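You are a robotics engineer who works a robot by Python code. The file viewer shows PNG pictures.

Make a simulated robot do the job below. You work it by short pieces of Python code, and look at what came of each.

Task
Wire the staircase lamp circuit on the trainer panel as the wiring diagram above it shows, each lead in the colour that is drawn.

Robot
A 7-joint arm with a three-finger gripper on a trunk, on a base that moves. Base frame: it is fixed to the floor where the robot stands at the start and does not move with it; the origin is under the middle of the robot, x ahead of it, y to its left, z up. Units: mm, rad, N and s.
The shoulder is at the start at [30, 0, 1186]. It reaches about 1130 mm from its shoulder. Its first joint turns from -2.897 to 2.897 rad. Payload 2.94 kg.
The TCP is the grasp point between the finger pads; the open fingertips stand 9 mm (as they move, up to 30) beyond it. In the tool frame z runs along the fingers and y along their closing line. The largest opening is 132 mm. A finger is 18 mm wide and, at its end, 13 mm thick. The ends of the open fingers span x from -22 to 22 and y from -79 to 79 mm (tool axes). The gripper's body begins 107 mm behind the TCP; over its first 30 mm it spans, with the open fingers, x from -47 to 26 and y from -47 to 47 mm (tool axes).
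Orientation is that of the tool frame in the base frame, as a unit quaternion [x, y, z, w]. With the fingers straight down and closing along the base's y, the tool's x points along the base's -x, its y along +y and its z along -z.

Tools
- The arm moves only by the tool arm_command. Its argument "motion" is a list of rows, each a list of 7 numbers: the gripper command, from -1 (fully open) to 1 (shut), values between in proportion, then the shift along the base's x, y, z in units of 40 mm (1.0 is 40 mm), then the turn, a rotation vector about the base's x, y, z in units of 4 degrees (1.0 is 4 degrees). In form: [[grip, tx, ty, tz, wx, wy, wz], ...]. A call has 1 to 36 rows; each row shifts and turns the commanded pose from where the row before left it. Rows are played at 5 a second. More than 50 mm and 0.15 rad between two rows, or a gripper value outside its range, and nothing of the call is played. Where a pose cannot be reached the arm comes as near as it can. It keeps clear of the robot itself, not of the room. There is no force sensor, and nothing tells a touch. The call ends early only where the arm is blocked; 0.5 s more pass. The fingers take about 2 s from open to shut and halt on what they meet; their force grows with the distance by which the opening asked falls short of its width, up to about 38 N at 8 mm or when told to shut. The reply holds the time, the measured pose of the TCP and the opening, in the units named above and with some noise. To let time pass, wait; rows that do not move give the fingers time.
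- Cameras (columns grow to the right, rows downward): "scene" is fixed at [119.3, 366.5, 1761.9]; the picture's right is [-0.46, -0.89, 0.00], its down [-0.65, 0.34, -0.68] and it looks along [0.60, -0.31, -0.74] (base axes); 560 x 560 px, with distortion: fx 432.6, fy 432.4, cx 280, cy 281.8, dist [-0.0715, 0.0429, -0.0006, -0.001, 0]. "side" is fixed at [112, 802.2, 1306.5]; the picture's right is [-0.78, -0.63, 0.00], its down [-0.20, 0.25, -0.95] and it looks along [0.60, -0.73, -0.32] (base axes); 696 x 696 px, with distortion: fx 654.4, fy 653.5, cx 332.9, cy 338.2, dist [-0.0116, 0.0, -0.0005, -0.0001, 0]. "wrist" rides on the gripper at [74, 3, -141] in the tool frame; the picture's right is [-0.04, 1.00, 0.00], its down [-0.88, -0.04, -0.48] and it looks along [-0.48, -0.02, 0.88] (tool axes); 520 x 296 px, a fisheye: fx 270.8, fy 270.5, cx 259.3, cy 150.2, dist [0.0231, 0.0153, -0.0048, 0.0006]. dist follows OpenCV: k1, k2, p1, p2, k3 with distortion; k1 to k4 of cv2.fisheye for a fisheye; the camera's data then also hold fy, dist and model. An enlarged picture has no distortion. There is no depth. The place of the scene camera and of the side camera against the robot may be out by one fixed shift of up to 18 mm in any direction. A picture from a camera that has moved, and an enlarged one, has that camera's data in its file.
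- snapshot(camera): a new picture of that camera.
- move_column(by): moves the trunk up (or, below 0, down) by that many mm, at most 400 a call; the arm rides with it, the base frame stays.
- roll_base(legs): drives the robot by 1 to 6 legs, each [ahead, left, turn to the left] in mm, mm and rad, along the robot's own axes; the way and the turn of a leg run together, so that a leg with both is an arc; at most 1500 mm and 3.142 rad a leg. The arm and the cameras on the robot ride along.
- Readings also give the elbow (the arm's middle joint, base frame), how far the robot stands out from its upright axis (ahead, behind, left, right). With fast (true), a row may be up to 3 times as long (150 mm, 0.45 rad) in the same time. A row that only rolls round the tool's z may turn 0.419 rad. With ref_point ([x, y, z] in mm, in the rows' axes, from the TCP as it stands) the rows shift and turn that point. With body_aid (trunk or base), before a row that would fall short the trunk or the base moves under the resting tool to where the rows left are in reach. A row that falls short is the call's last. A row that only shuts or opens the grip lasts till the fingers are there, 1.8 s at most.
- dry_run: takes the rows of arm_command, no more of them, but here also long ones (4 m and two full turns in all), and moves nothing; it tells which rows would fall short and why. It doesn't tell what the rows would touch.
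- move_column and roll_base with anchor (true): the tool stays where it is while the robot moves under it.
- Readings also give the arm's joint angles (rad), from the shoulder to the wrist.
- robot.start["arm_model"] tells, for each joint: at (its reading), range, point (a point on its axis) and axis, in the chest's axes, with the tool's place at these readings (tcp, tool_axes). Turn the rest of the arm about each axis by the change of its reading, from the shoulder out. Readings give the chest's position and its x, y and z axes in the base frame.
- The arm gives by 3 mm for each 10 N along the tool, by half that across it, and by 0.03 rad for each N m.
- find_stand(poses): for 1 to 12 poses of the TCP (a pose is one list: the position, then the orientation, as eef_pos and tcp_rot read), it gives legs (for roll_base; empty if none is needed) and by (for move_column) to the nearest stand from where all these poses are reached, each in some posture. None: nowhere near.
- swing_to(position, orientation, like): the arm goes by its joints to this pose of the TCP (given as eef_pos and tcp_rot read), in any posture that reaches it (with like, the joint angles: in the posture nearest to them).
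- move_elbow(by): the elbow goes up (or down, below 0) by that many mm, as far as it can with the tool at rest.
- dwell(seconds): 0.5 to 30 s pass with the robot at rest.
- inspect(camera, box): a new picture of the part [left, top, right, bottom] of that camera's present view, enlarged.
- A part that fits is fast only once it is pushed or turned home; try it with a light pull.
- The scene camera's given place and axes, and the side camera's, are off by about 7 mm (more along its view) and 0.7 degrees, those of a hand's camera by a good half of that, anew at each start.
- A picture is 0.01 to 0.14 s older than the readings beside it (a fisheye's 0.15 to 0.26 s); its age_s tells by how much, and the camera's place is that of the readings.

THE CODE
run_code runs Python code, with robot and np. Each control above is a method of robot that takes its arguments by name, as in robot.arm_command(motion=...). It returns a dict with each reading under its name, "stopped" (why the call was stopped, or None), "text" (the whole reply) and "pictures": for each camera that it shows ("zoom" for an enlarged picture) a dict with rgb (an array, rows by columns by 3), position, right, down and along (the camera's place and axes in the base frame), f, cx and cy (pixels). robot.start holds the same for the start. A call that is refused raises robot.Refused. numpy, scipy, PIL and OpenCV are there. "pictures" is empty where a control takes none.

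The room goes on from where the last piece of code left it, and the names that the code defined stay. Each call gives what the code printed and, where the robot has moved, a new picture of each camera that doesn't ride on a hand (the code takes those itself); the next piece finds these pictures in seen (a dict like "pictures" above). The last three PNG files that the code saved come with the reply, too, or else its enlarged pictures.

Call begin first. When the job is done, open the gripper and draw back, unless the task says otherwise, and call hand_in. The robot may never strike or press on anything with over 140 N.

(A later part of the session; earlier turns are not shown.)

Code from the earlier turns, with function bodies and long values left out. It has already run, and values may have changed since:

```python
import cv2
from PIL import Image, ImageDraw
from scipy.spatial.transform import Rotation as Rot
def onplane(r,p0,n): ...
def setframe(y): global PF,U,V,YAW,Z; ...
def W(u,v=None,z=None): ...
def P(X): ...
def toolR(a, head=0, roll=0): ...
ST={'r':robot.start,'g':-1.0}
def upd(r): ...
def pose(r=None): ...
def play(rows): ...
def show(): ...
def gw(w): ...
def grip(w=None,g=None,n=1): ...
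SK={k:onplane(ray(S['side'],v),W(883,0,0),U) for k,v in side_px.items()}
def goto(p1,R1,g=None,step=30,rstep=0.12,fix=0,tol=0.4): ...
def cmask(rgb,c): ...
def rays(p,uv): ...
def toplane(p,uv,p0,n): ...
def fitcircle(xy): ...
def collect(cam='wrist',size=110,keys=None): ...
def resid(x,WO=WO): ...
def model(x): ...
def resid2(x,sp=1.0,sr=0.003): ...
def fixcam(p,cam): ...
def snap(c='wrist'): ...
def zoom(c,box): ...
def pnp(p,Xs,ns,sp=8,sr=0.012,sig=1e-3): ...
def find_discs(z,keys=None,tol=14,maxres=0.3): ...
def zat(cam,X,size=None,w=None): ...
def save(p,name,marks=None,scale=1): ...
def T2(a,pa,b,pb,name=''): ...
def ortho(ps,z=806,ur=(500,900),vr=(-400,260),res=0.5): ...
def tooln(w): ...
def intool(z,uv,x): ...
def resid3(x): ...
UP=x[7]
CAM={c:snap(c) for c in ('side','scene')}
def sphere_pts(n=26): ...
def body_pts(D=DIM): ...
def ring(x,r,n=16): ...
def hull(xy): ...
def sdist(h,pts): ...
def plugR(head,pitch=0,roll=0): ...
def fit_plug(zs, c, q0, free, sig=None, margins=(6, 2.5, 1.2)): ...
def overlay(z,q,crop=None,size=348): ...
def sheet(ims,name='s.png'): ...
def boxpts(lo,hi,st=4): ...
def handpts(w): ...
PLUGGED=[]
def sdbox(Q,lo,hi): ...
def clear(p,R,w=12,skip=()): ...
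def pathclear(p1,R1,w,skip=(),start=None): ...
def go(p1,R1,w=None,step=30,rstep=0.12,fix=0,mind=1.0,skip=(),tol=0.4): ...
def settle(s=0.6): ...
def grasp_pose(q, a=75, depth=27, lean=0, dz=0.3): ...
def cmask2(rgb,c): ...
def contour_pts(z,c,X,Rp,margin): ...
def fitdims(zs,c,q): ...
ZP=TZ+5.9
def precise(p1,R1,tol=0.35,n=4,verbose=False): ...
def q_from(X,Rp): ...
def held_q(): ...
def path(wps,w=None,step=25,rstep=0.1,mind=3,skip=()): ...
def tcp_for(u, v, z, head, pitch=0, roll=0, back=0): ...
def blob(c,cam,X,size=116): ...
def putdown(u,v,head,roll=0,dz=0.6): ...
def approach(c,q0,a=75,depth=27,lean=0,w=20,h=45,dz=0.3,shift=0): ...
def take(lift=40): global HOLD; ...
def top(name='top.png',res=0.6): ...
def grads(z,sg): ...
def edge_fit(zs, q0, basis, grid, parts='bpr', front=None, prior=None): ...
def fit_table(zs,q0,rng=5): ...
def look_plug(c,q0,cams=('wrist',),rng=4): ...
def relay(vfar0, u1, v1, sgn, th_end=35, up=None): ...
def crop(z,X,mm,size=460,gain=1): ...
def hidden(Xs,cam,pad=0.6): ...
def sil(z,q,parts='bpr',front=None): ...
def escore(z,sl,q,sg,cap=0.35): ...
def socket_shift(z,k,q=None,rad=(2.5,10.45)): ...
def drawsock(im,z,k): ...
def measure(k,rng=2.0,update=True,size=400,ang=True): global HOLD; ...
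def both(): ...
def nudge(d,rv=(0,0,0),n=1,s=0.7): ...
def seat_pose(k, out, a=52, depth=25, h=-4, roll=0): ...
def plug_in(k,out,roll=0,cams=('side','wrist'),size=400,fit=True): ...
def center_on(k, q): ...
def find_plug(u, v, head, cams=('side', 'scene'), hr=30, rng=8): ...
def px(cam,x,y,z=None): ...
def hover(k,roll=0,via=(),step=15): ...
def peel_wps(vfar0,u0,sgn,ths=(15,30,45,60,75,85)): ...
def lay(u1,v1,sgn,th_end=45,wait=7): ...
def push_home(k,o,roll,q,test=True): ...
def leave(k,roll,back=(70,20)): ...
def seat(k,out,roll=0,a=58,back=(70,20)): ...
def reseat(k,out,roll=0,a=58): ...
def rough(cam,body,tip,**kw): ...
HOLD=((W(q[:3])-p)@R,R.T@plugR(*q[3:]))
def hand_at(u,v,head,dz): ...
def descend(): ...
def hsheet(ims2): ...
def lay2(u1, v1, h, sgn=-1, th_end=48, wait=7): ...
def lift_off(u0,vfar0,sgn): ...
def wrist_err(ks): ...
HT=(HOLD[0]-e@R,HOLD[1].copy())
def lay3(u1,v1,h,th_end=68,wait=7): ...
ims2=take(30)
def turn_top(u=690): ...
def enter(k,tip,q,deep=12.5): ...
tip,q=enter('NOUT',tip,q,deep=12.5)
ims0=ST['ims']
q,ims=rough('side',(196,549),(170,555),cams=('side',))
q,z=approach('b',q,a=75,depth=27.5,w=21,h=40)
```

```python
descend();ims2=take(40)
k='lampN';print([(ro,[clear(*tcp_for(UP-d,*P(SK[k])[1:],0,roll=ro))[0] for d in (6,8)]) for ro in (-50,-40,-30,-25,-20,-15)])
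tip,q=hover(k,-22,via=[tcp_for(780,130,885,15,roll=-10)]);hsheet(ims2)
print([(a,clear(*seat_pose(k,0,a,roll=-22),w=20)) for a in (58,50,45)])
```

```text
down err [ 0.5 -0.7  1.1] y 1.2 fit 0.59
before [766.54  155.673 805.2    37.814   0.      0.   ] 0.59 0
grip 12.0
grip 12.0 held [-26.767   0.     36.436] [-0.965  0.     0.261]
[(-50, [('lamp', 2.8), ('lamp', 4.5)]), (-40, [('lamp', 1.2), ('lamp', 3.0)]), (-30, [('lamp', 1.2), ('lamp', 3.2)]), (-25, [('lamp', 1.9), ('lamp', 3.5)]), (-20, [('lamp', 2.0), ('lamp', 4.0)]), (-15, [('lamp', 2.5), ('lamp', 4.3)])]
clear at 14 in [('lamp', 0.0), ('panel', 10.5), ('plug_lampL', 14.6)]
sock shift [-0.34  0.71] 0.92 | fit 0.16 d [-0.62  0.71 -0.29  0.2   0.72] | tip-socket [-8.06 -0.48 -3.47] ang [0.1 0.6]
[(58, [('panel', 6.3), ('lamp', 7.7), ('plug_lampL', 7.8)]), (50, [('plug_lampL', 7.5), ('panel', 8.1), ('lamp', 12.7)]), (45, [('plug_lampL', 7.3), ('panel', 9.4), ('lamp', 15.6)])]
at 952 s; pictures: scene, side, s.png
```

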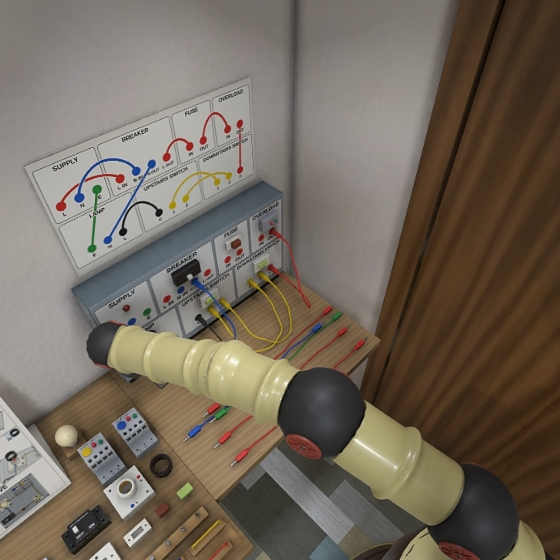

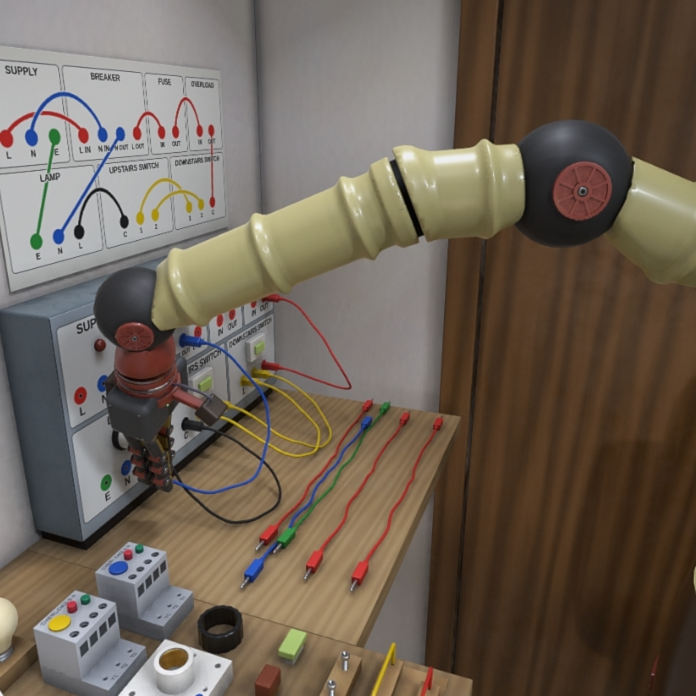

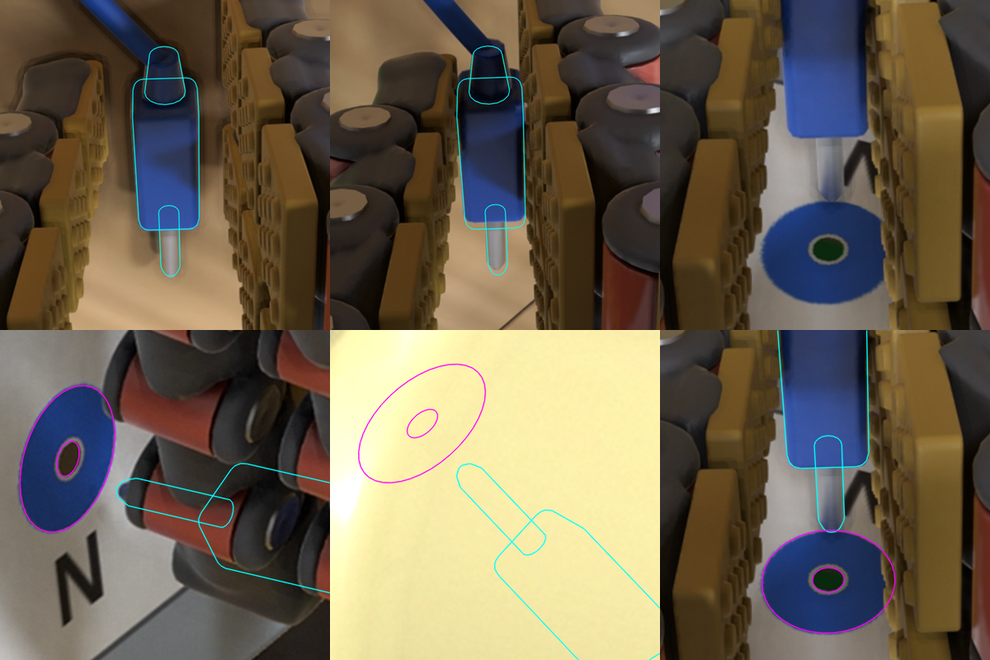

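```python
REFS={'lampN':['lampN','lampE','supL','supN','supE','LIN'],}
def refs(k):
    o=sorted([j for j in SK if j!=k and j not in PLUGGED],key=lambda j:np.linalg.norm(SK[j]-SK[k]));return [k]+o[:6]
def calib_hold(k):
    global HT
    e=wrist_err(refs(k));qh=held_q();Xt=W(qh[:3])+10*U
    zs=[zat(cc,Xt) for cc in ('side','wrist')];zs[1]['position']=zs[1]['position']+e
    q,s=edge_fit(zs,qh,[[0,0,1,0,0,0],[1,0,0,0,0,0],[0,1,0,0,0,0],[0,0,0,3,0,0],[0,0,0,0,3,0]],[np.arange(-3,3.1,0.5),np.arange(-3,3.1,0.5),np.arange(-2,2.1,0.5)],parts='pb',front=[-28,-4],prior=[0,0,0,0.1,0.1])
    p,R=pose();HT=((W(q[:3])-p-e)@R,R.T@plugR(*q[3:]));print('HT',HT[0].round(2),HT[1][:,0].round(3),round(s,2))
    return [overlay(crop(z,Xt,50,400,1.4),q,None,400) for z in zs]
def measure_w(k):
    global HOLD
    e=wrist_err(refs(k));p,R=pose();HOLD=(HT[0]+e@R,HT[1]);q=held_q();tip=P(W(q[:3])+18*plugR(*q[3:])[:,0]-SK[k]);print('tip by wrist',tip.round(2),q[3:5].round(1))
    Xt=W(q[:3])+10*U;zs=[zat(cc,Xt) for cc in ('side','wrist')];zs[1]['position']=zs[1]['position']+e
    cs=[crop(z,Xt,50,400,gain=g) for z,g in zip(zs,(1.5,1.0))]
    ST['ims']=[drawsock(overlay(c,q,None,400),c,k) for c in cs];ST['raw']=[c['rgb'] for c in cs]
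    return tip,q
sv,sz=P(SK['lampN'])[1:]
go(*tcp_for(UP-34,sv,sz,0,roll=-22),step=4);go(*tcp_for(UP-34,sv,sz,0,roll=10),step=4,rstep=0.06);settle(1)
ims=calib_hold('lampN');ims=calib_hold('lampN');sheet(ims)
```

```text
wrist err [ 0.46 -1.31  0.34] ['lampN'] 0.05
HT [-27.38   1.41  37.51] [-0.968 -0.006  0.251] 0.51
  wrist err [ 0.46 -1.31  0.34] ['lampN'] 0.05
HT [-27.37   1.41  37.5 ] [-0.968 -0.006  0.251] 0.51
at 956 s; pictures: scene, side, s.png
```

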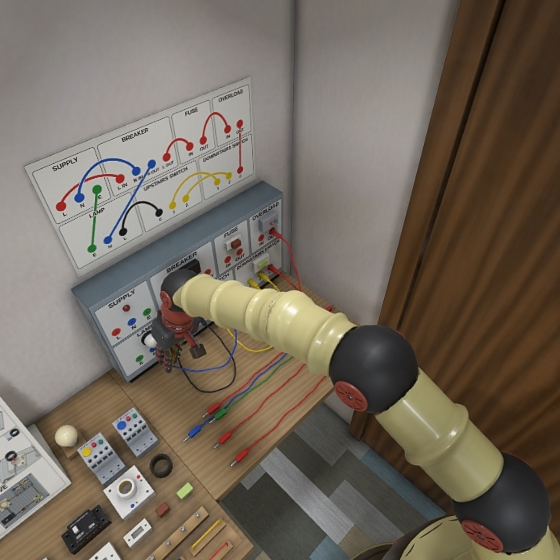

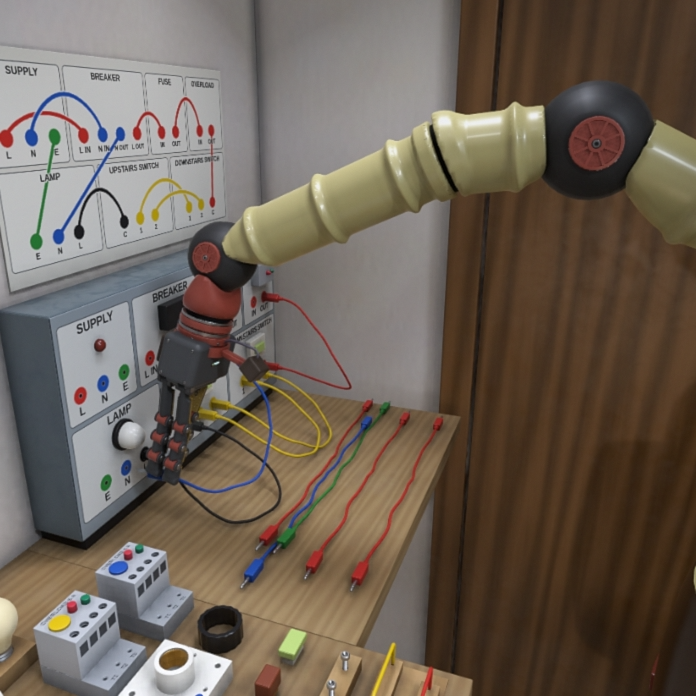

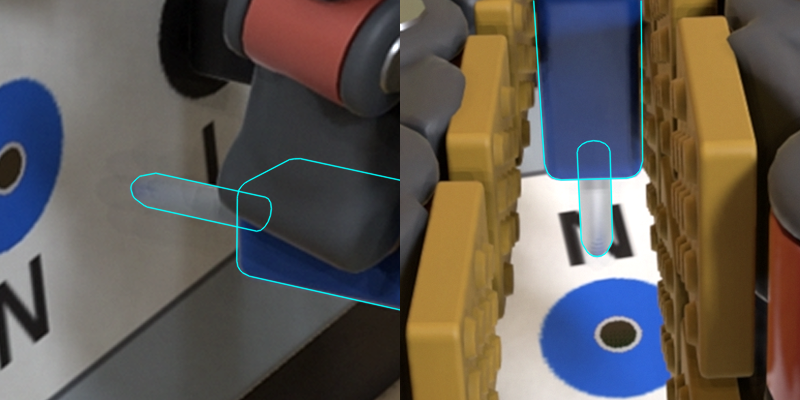

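```python
p,R=pose();e=W(0.46,-1.31,0.34);HOLD=(HT[0]+e@R,HT[1])
sv_r=ST['r']
for ro in (-6,-9,-12,-15,-18):
    p1,R1=tcp_for(UP-21,sv,sz,0,roll=ro);ST['r']=dict(sv_r,eef_pos=p1,tcp_rot=Rot.from_matrix(R1).as_quat())
    xs=np.arange(18,0,-1.);hid=hidden(np.array([SK['lampN']-U*(21-x) for x in xs]),CAM['side']['position'],0.3);ST['r']=sv_r
    print(ro,'visible mm',int((~hid).sum()),[clear(*tcp_for(UP-d,sv,sz,0,roll=ro))[0] for d in (6,7,8)])
```

```text
-6 visible mm 11 [('lamp', 0.0), ('lamp', 0.0), ('lamp', 0.0)]
-9 visible mm 6 [('lamp', 0.6), ('lamp', 0.8), ('lamp', 0.8)]
-12 visible mm 4 [('lamp', 2.0), ('lamp', 2.7), ('lamp', 3.4)]
-15 visible mm 3 [('lamp', 2.9), ('lamp', 3.9), ('lamp', 4.9)]
-18 visible mm 2 [('lamp', 2.8), ('lamp', 3.8), ('lamp', 4.8)]
at 956 s; pictures: none, as the robot has not moved
```

```python
go(*tcp_for(UP-30,sv,sz,0,roll=-14),step=4,rstep=0.06);settle(0.6)
go(*tcp_for(UP-23,sv,sz,0,roll=-14),step=2);settle(0.8)
tip,q=measure_w('lampN');nudge([-3.5-tip[0],-tip[1],-tip[2]],n=3)
tip,q=measure_w('lampN');tip2,q2=measure('lampN',ang=False,rng=1.5,update=False);both()
```

```text
wrist err [0.61 0.77 0.5 ] ['lampN'] 0.03
tip by wrist [-4.44  3.21 -1.08] [-0.1 -0.1]
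  wrist err [-0.02 -0.17  0.03] ['lampN'] 0.01
tip by wrist [-4.28  0.12 -0.86] [-0.1 -0.1]
sock shift [ 0.17 -0.  ] 0.83 | fit 0.37 d [-0.88 -1.1   1.32  0.    0.  ] | tip-socket [-5.16 -0.98  0.46] ang [-0.1 -0.1]
at 962 s; pictures: scene, side, s.png
```

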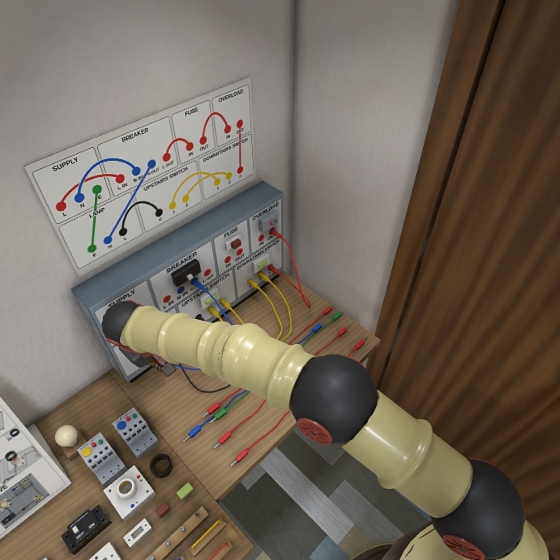

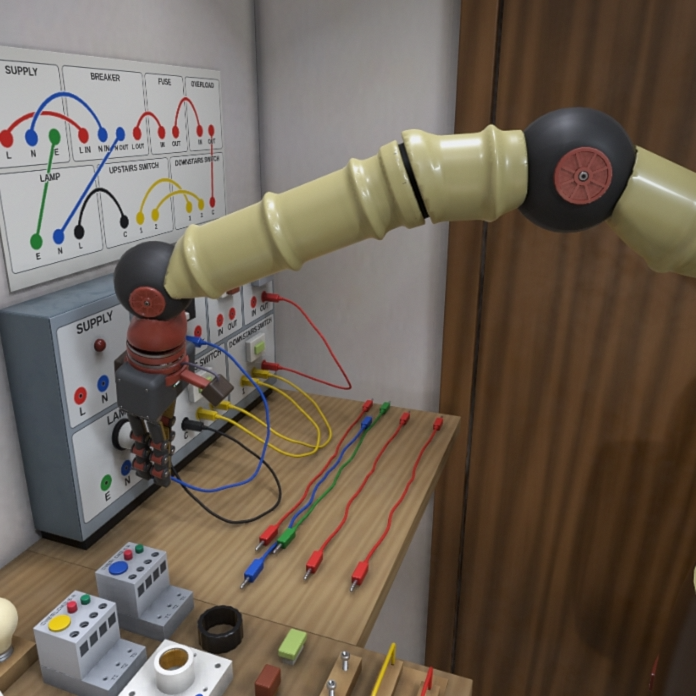

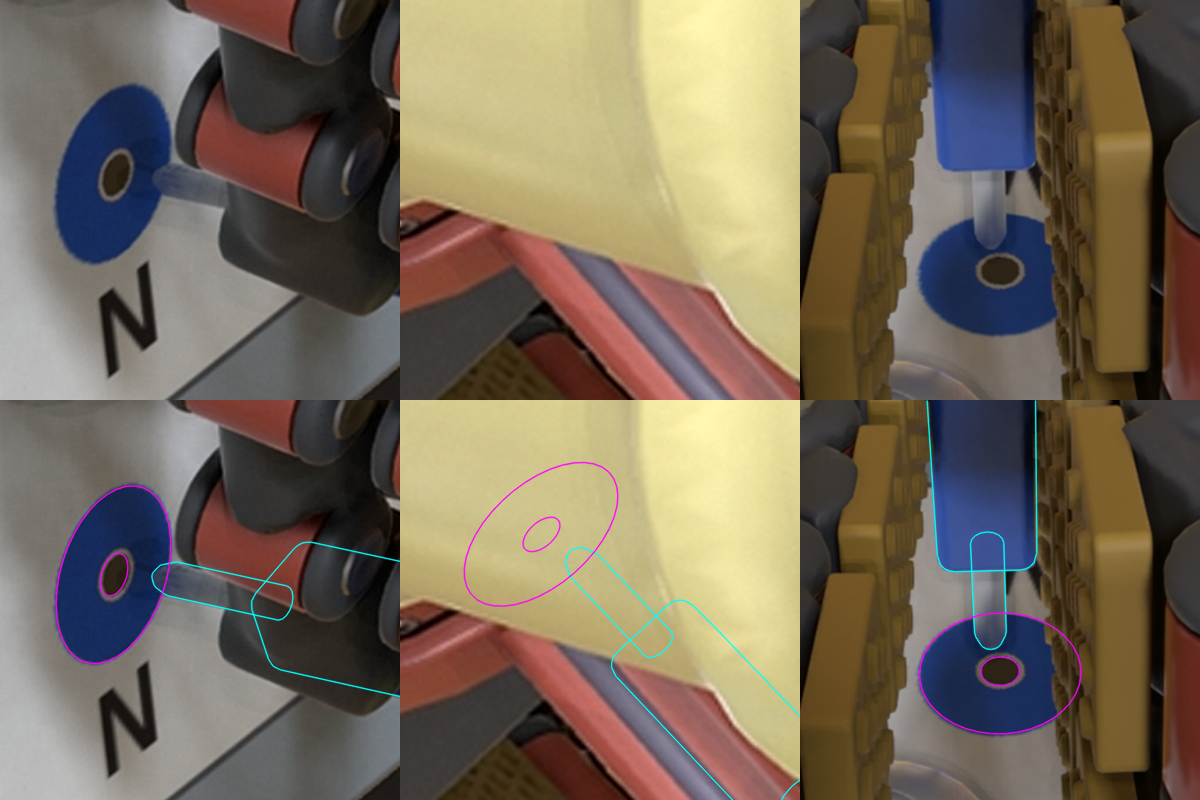

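```python
tip,q=measure('lampN',ang=False,rng=1.5)
tip,q=enter('lampN',tip,q,deep=11.3);im=ST['raw']
seat('lampN',18-tip[0],roll=-14,a=50)
sheet([cv2.resize(im[0],(340,340)),cv2.resize(im[2],(340,340)),ST['ims'][0],ST['ims'][2]])
```

```text
sock shift [ 0.17 -0.  ] 0.83 | fit 0.37 d [-0.88 -1.09  1.32  0.    0.  ] | tip-socket [-5.16 -0.97  0.47] ang [-0.1 -0.1]
sock shift [-1.16  0.11] 0.83 | fit 0.27 d [-3.61  0.62  0.27  0.    0.  ] | tip-socket [-4.64  0.1   1.73] ang [-0.1 -0.1]
sock shift [-0.26 -0.43] 0.75 | fit 0.29 d [ 1.53 -0.43  0.96  0.    0.  ] | tip-socket [-2.51 -0.1  -0.11] ang [-0.1 -0.1]
clear [('lamp', 0.8), ('panel', 11.1), ('suplamp', 12.6)]
Traceback (most recent call last):
  File "code82", line 3, in <module>
    tip,q=enter('lampN',tip,q,deep=11.3);im=ST['raw']
          ~~~~~^^^^^^^^^^^^^^^^^^^^^^^^^
  File "code77", line 11, in enter
    if c[0][1]<1.5: raise Exception('too close')
                    ^^^^^^^^^^^^^^^^^^^^^^^^^^^^
Exception: too close
at 965 s; pictures: scene, side, 1670_zoom.png, 1671_zoom.png, 1673_zoom.png
```

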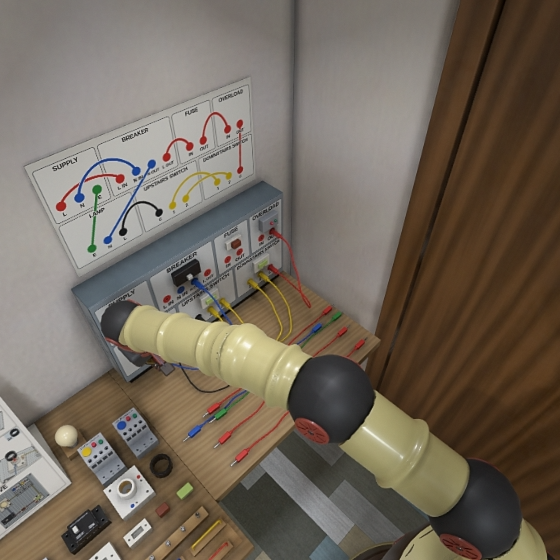

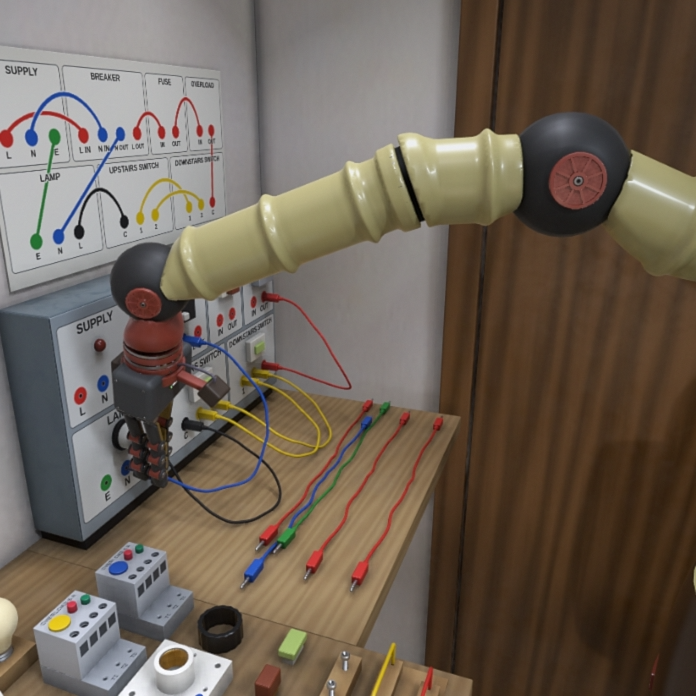

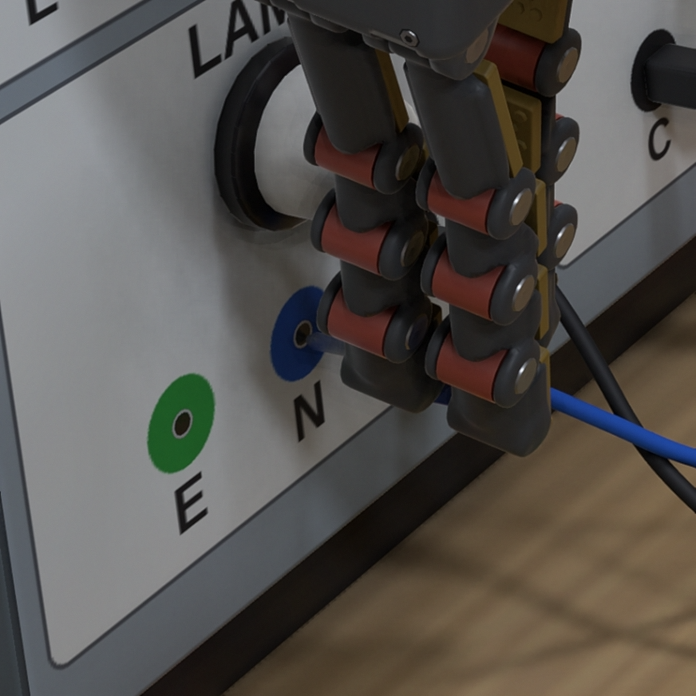

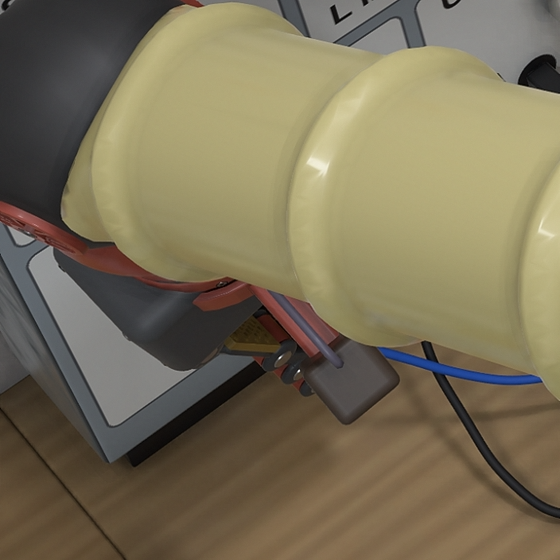

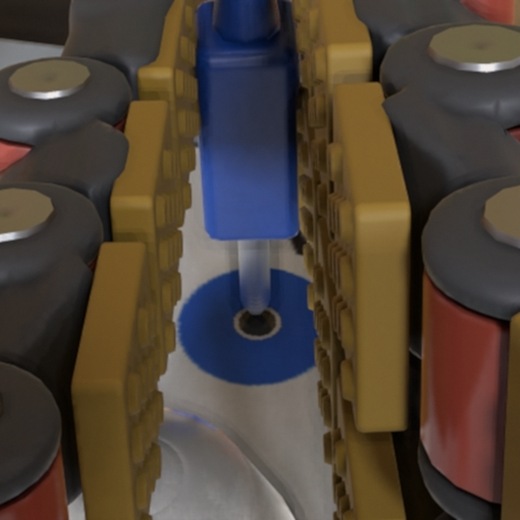

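```python
print(HOLD[0],HT[0])
qh=held_q();Xt=W(qh[:3])+16*U
zs=[zat('side',Xt,58),zat('wrist',Xt,60)]
sh,s=socket_shift(zs[1],'lampN',qh);zs[1]['position']=zs[1]['position']-sh[0]*V-sh[1]*Z
cs=[crop(z,Xt,26,460,1.8) for z in zs]
Image.fromarray(np.vstack([np.hstack([c['rgb'] for c in cs]),np.hstack([drawsock(overlay(c,qh,None,460),c,'lampN') for c in cs])])).save('s.png')
```

```text
[-25.034  -0.241  34.587] [-27.37   1.41  37.5 ]
at 965 s; pictures: s.png
```

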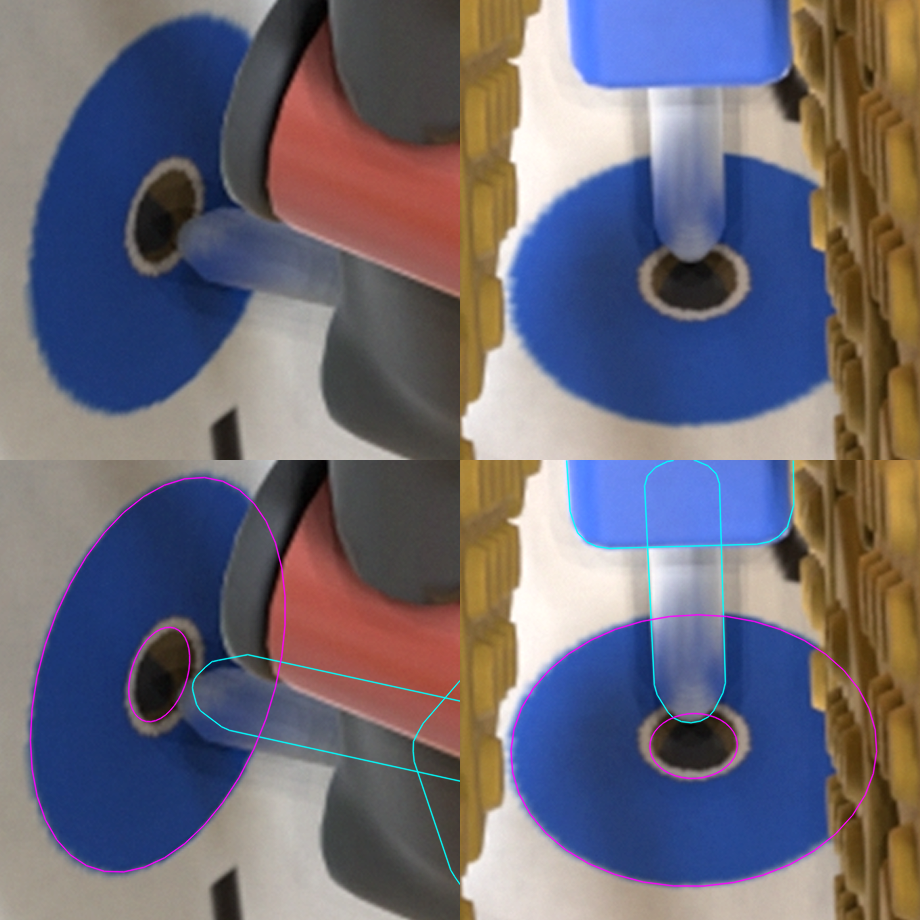

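```python
X=T2(cs[0],(180,240),cs[1],(230,260),'tip');tip=P(X-SK['lampN']);print(tip)
Xh=T2(cs[0],(165,216),cs[1],(234,281),'hole');print(P(Xh-SK['lampN']))
p,R=pose();HOLD=((X-p)@R-18*HOLD[1][:,0],HOLD[1]);print(HOLD[0],[clear(*tcp_for(UP-d,sv,sz,0,roll=-14))[0] for d in (7,8)])
p0=pose()[0];t0=tip[0]
nudge([0,-tip[1],-tip[2]*0.9],n=2)
nudge([5-t0,0,0],n=6);print(5-t0,P(pose()[0]-p0))
z=zat('wrist',SK['lampN'],60);z2=zat('side',SK['lampN'],58);sheet([crop(z2,SK['lampN'],30,400,1.8)['rgb'],crop(z,SK['lampN'],30,400,1.6)['rgb']])
```

```text
tip [879.272 107.541 872.547] 0.18
[-0.626 -0.507 -1.553]
hole [879.459 108.123 874.132] 0.02
[-0.44   0.075  0.032]
[-26.486  -0.295  36.508] [('lamp', 2.6), ('lamp', 3.5)]
5.6263330903549695 [4.951 1.348 2.9  ]
at 969 s; pictures: scene, side, s.png
```

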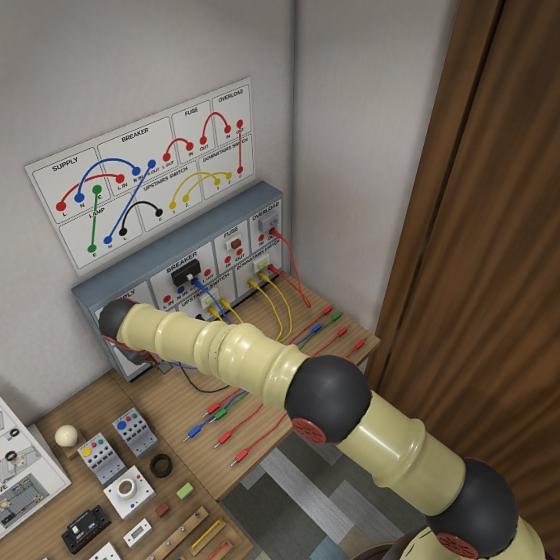

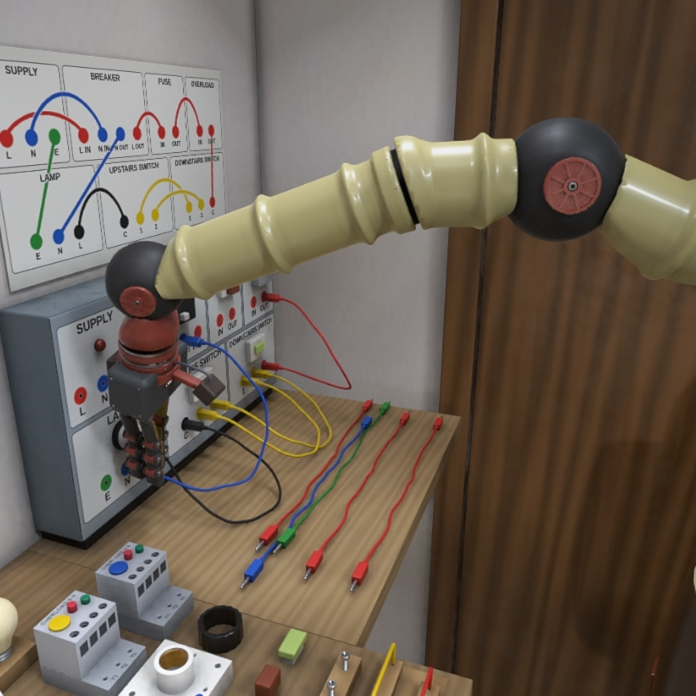

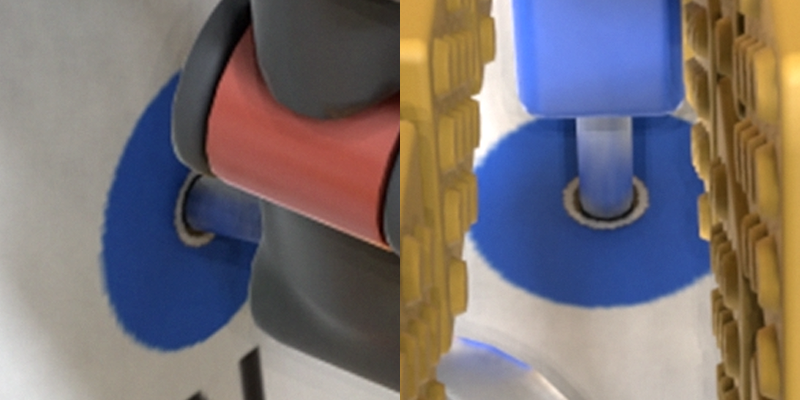

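```python
nudge([6,0,0],n=6);print(P(pose()[0]-p0),clear(*pose()))
seat('lampN',7.3,roll=-14,a=50)
```

```text
[12.553  0.162  2.1  ] [('lamp', 1.3), ('panel', 12.3), ('suplamp', 13.1)]
seat clear [('panel', 8.1), ('plug_lampL', 8.3), ('lamp', 12.6)]
lampN proud by 7.86 ang [  0.4   2.8 -15.5] fit 0.54
y -0.3 grip 12.0 push (commanded, read) [(7.4, 2.3), (9.9, 6.0), (12.4, 7.4), (5.2, 7.2), (12.9, 7.5), (7.4, 7.4)]
lampN proud by 0.34 ang [ -1.    0.7 -17.8] fit 0.52
at 993 s; pictures: scene, side, s.png
```

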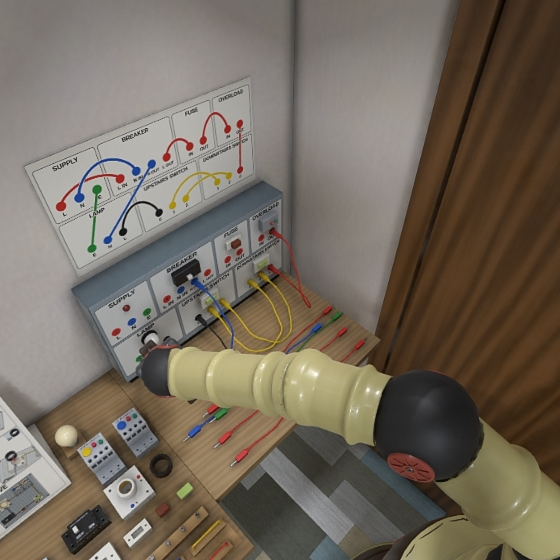

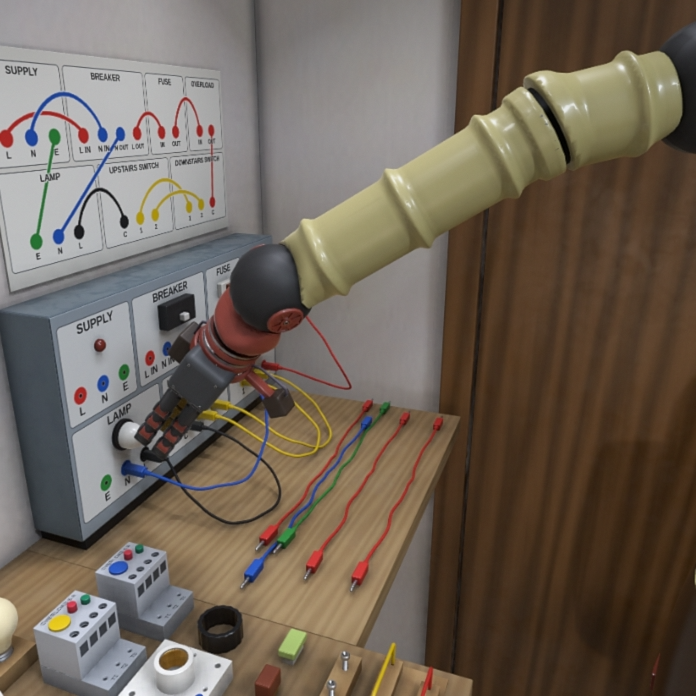

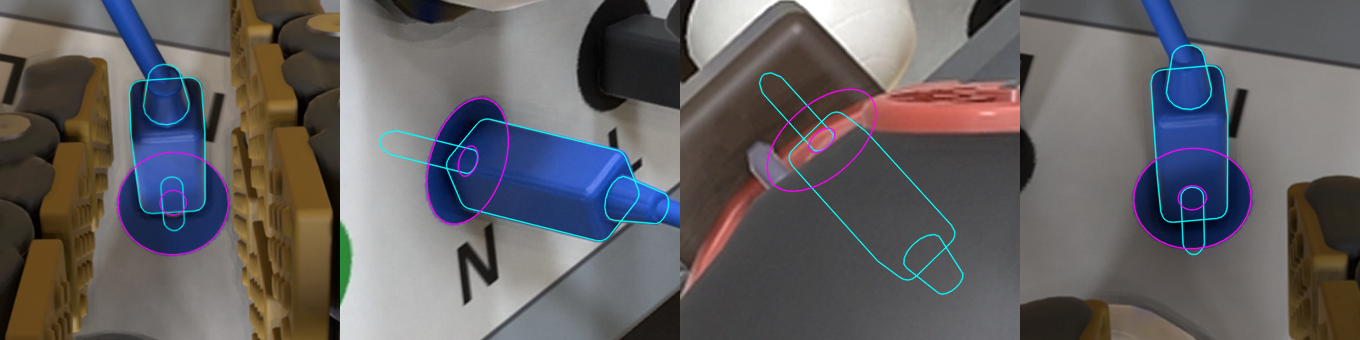

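```python
p,R=pose();go(p+W(-60,0,120),toolR(60,0));go(W(620,-200,1080),toolR(70,-45));go(W(610,-285,950),toolR(75,-90))
q,z=approach('r',[610,-323,ZP,-90,0,0],a=75,depth=27.5,w=20,h=40)
descend();ims2=take(35)
path(peel_wps(92,605,-1),step=20)
lift_off(608,80,-1);path([tcp_for(612,80,ZP+490,-90,pitch=20,roll=40,back=38)],step=7);settle(1)
for k in ('LOUT','fIN'): print(k,[(ro,[clear(*tcp_for(UP-d,*P(SK[k])[1:],0,roll=ro))[0] for d in (5.5,)]) for ro in (-10,0,10,20)])
sheet(ims2)
```

```text
seen [ 611.251 -322.364  805.2    -90.18     0.       0.   ] 0.68 0
seen [ 611.584 -322.601  805.2    -90.114    0.       0.   ] 0.67 0
down err [ 0.9 -0.1 -0.6] y -3.0 fit 0.64
before [ 611.049 -321.553  805.2    -90.271    0.       0.   ] 0.65 0
grip 12.0
grip 12.0 held [-25.4     0.     36.305] [-0.965  0.     0.261]
LOUT [(-10, [('brk', 1.1)]), (0, [('brk', 0.3)]), (10, [('brk', 2.5)]), (20, [('brk', 7.9)])]
fIN [(-10, [('fuse', 9.9)]), (0, [('fuseb', 9.2)]), (10, [('fuse', 3.8)]), (20, [('fuse', -1.3)])]
at 1028 s; pictures: scene, side, s.png
```

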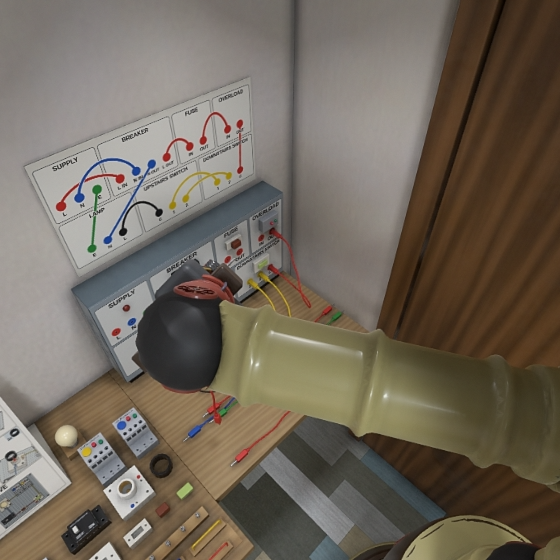

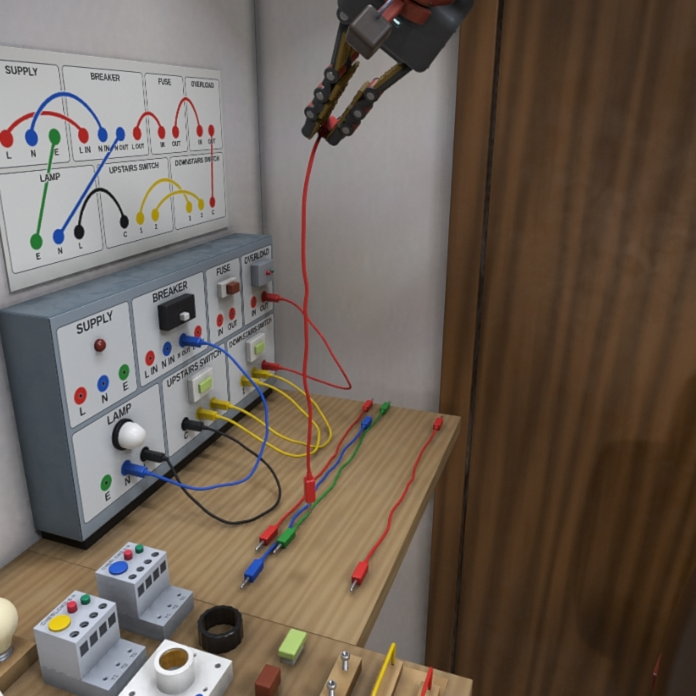

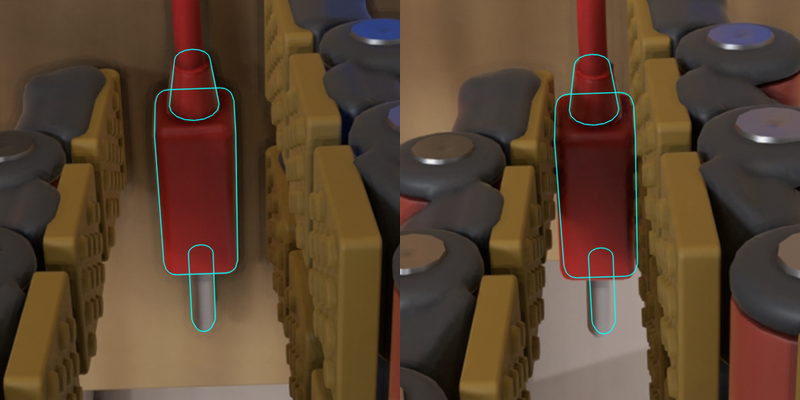

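```python
lay3(735,125,62,th_end=68)
tip,q=hover('LOUT',20,via=[tcp_for(690,-70,1090,-55,pitch=10,back=38),tcp_for(740,-90,1035,-15,roll=15,back=38)]);both()
```

```text
clear at 14 in [('brk', 7.7), ('panel', 9.2), ('plug_NOUT', 13.9)]
sock shift [ 0.9  -0.91] 0.92 | fit 0.52 d [ 1.12 -0.92  0.51 -1.42 -0.02] | tip-socket [-8.8   0.21  1.29] ang [-1.2 -0.3]
at 1054 s; pictures: scene, side, s.png
```

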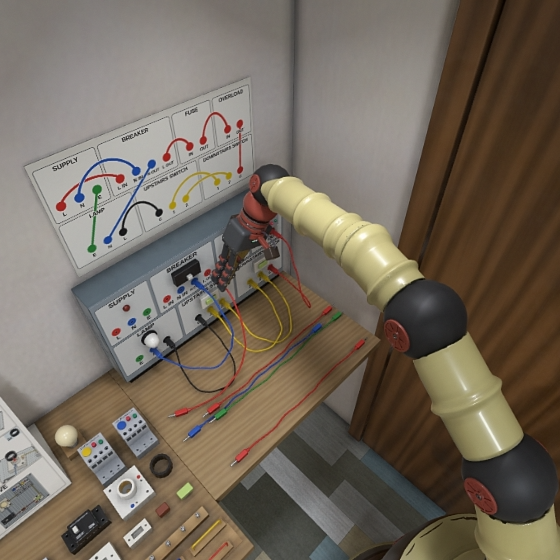

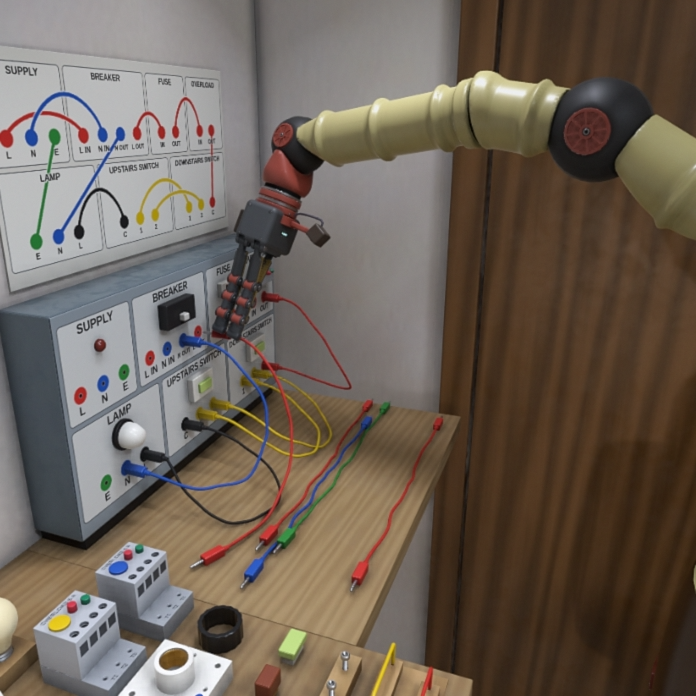

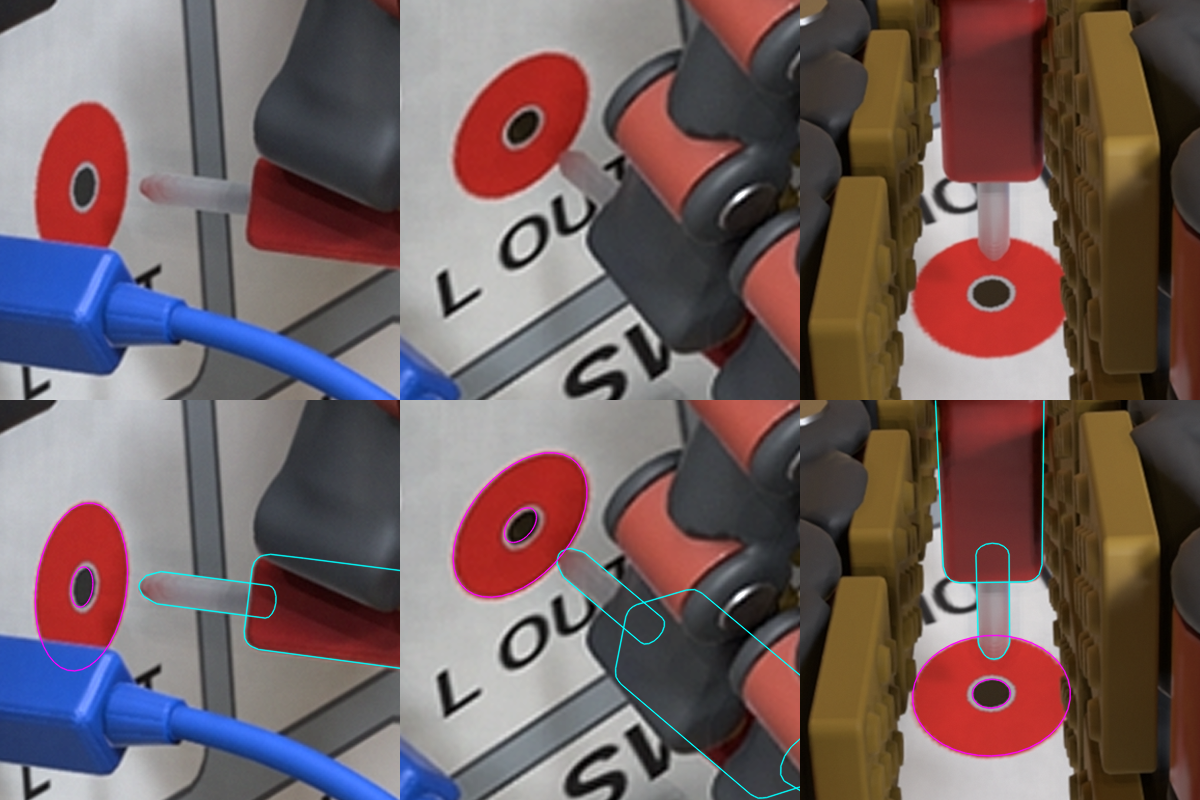

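```python
tip,q=enter('LOUT',tip,q,deep=12.5)
seat('LOUT',18-tip[0],roll=20);ims0=ST['ims']
q,ims=rough('side',(213,554),(191,567))
print(clear(*grasp_pose(q),21,skip=('table',)))
go(W(720,20,1110),toolR(68,20));go(W(730,135,1020),toolR(75,q[3]));go(W(730,135,930),toolR(75,q[3]))
q,z=approach('r',q,a=75,depth=27.5,w=21,h=40)
sheet([ims0[0],ims0[2],cv2.resize(ims[1],(340,340)),overlay(zat('wrist',W(q[:3])-25*plugR(q[3])[:,0],110),q,None,340)])
```

```text
sock shift [ 1.01 -0.85] 0.9 | fit 0.57 d [ 0.34  0.46 -0.14  0.    0.  ] | tip-socket [-2.06 -0.85 -0.53] ang [-1.2 -0.2]
sock shift [ 0.01 -0.32] 0.89 | fit 0.56 d [-0.24  0.17 -0.6   0.    0.  ] | tip-socket [-2.66  0.69 -0.35] ang [-1.2 -0.3]
sock shift [0.59 1.22] 0.88 | fit 0.57 d [-0.22 -0.24  1.75  0.    0.  ] | tip-socket [-3.4  -0.85  0.01] ang [-1.2 -0.3]
sock shift [1.74 1.08] 0.88 | fit 0.56 d [ 0.54 -0.21 -0.39  0.    0.  ] | tip-socket [-2.62  0.64  0.02] ang [-1.2 -0.3]
clear [('brk', 7.7), ('panel', 12.3), ('plug_NOUT', 14.4)]
cmd 7.6 read [ 8.102 -0.611  1.2  ]
cmd 15.1 read [15.123 -0.665  1.2  ]
sock shift [0.47 0.9 ] 0.94 | fit 0.35 d [-1.    0.11 -0.99  0.    0.  ] | tip-socket [11.49 -0.03  0.15] ang [-1.2 -0.4]
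seat clear [('brk', 4.0), ('panel', 6.3), ('plug_NOUT', 7.0)]
LOUT proud by 6.59 ang [-0.9  1.5 20.2] fit 0.61
y -1.4 grip 12.4 push (commanded, read) [(6.1, 2.6), (8.6, 4.7), (11.1, 4.9), (3.9, 4.5), (11.6, 4.8), (6.1, 4.7)]
LOUT proud by 0.06 ang [ 0.4  0.5 18.9] fit 0.72
found [732.2 162.4 805.2  74.2   0.    0. ] 0.73
[('contactors', 56.7), ('ring', 69.1), ('lamp', 81.0)]
seen [731.266 162.303 805.2    74.26    0.      0.   ] 0.64 0
seen [731.731 161.602 805.2    74.332   0.      0.   ] 0.65 0
at 1097 s; pictures: scene, side, s.png
```

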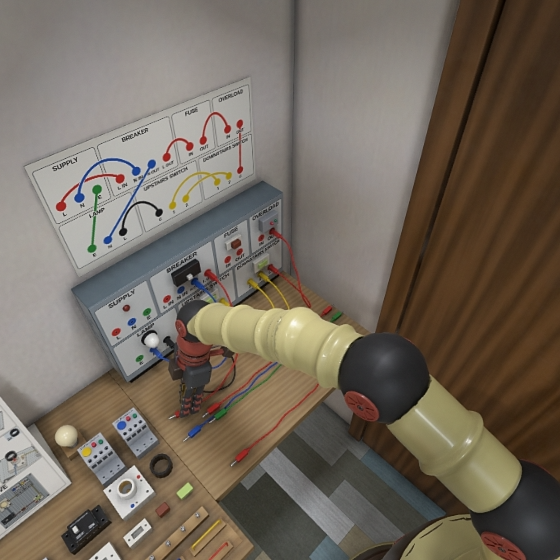

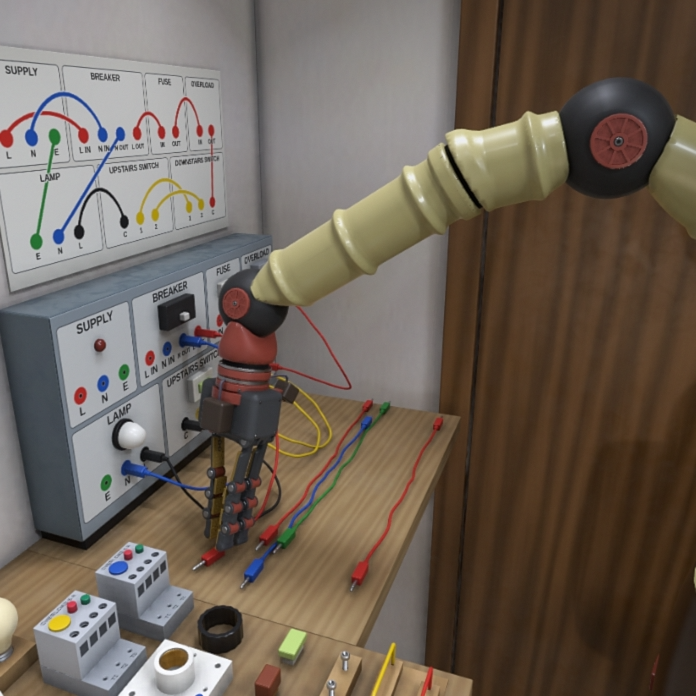

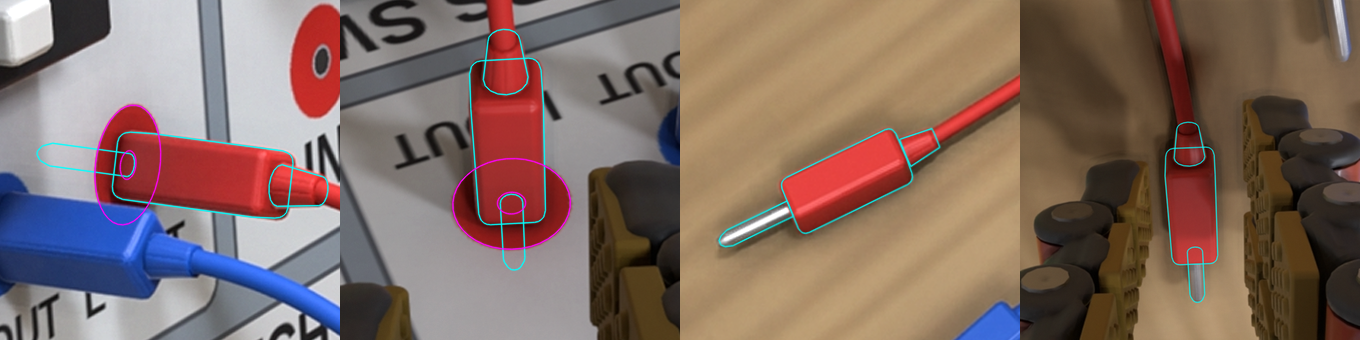

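```python
descend();ims2=take(40)
tip,q=hover('fIN',0,via=[tcp_for(690,120,900,65),tcp_for(680,20,1000,45),tcp_for(710,-80,1070,15),tcp_for(770,-150,1050,0)]);hsheet(ims2)
```

```text
down err [-0.4 -0.2  1.7] y -0.4 fit 0.62
before [732.121 162.52  805.2    74.298   0.      0.   ] 0.62 0
grip 12.0
grip 12.0 held [-27.713   0.     37.886] [-0.966  0.     0.259]
clear at 14 in [('fuseb', 10.0), ('fuse', 11.7), ('panel', 11.8)]
sock shift [-0.65  1.16] 0.86 | fit 0.36 d [-0.59  0.86  1.17  0.58  0.27] | tip-socket [-9.1   1.55  0.73] ang [0.3 0.3]
at 1114 s; pictures: scene, side, s.png
```

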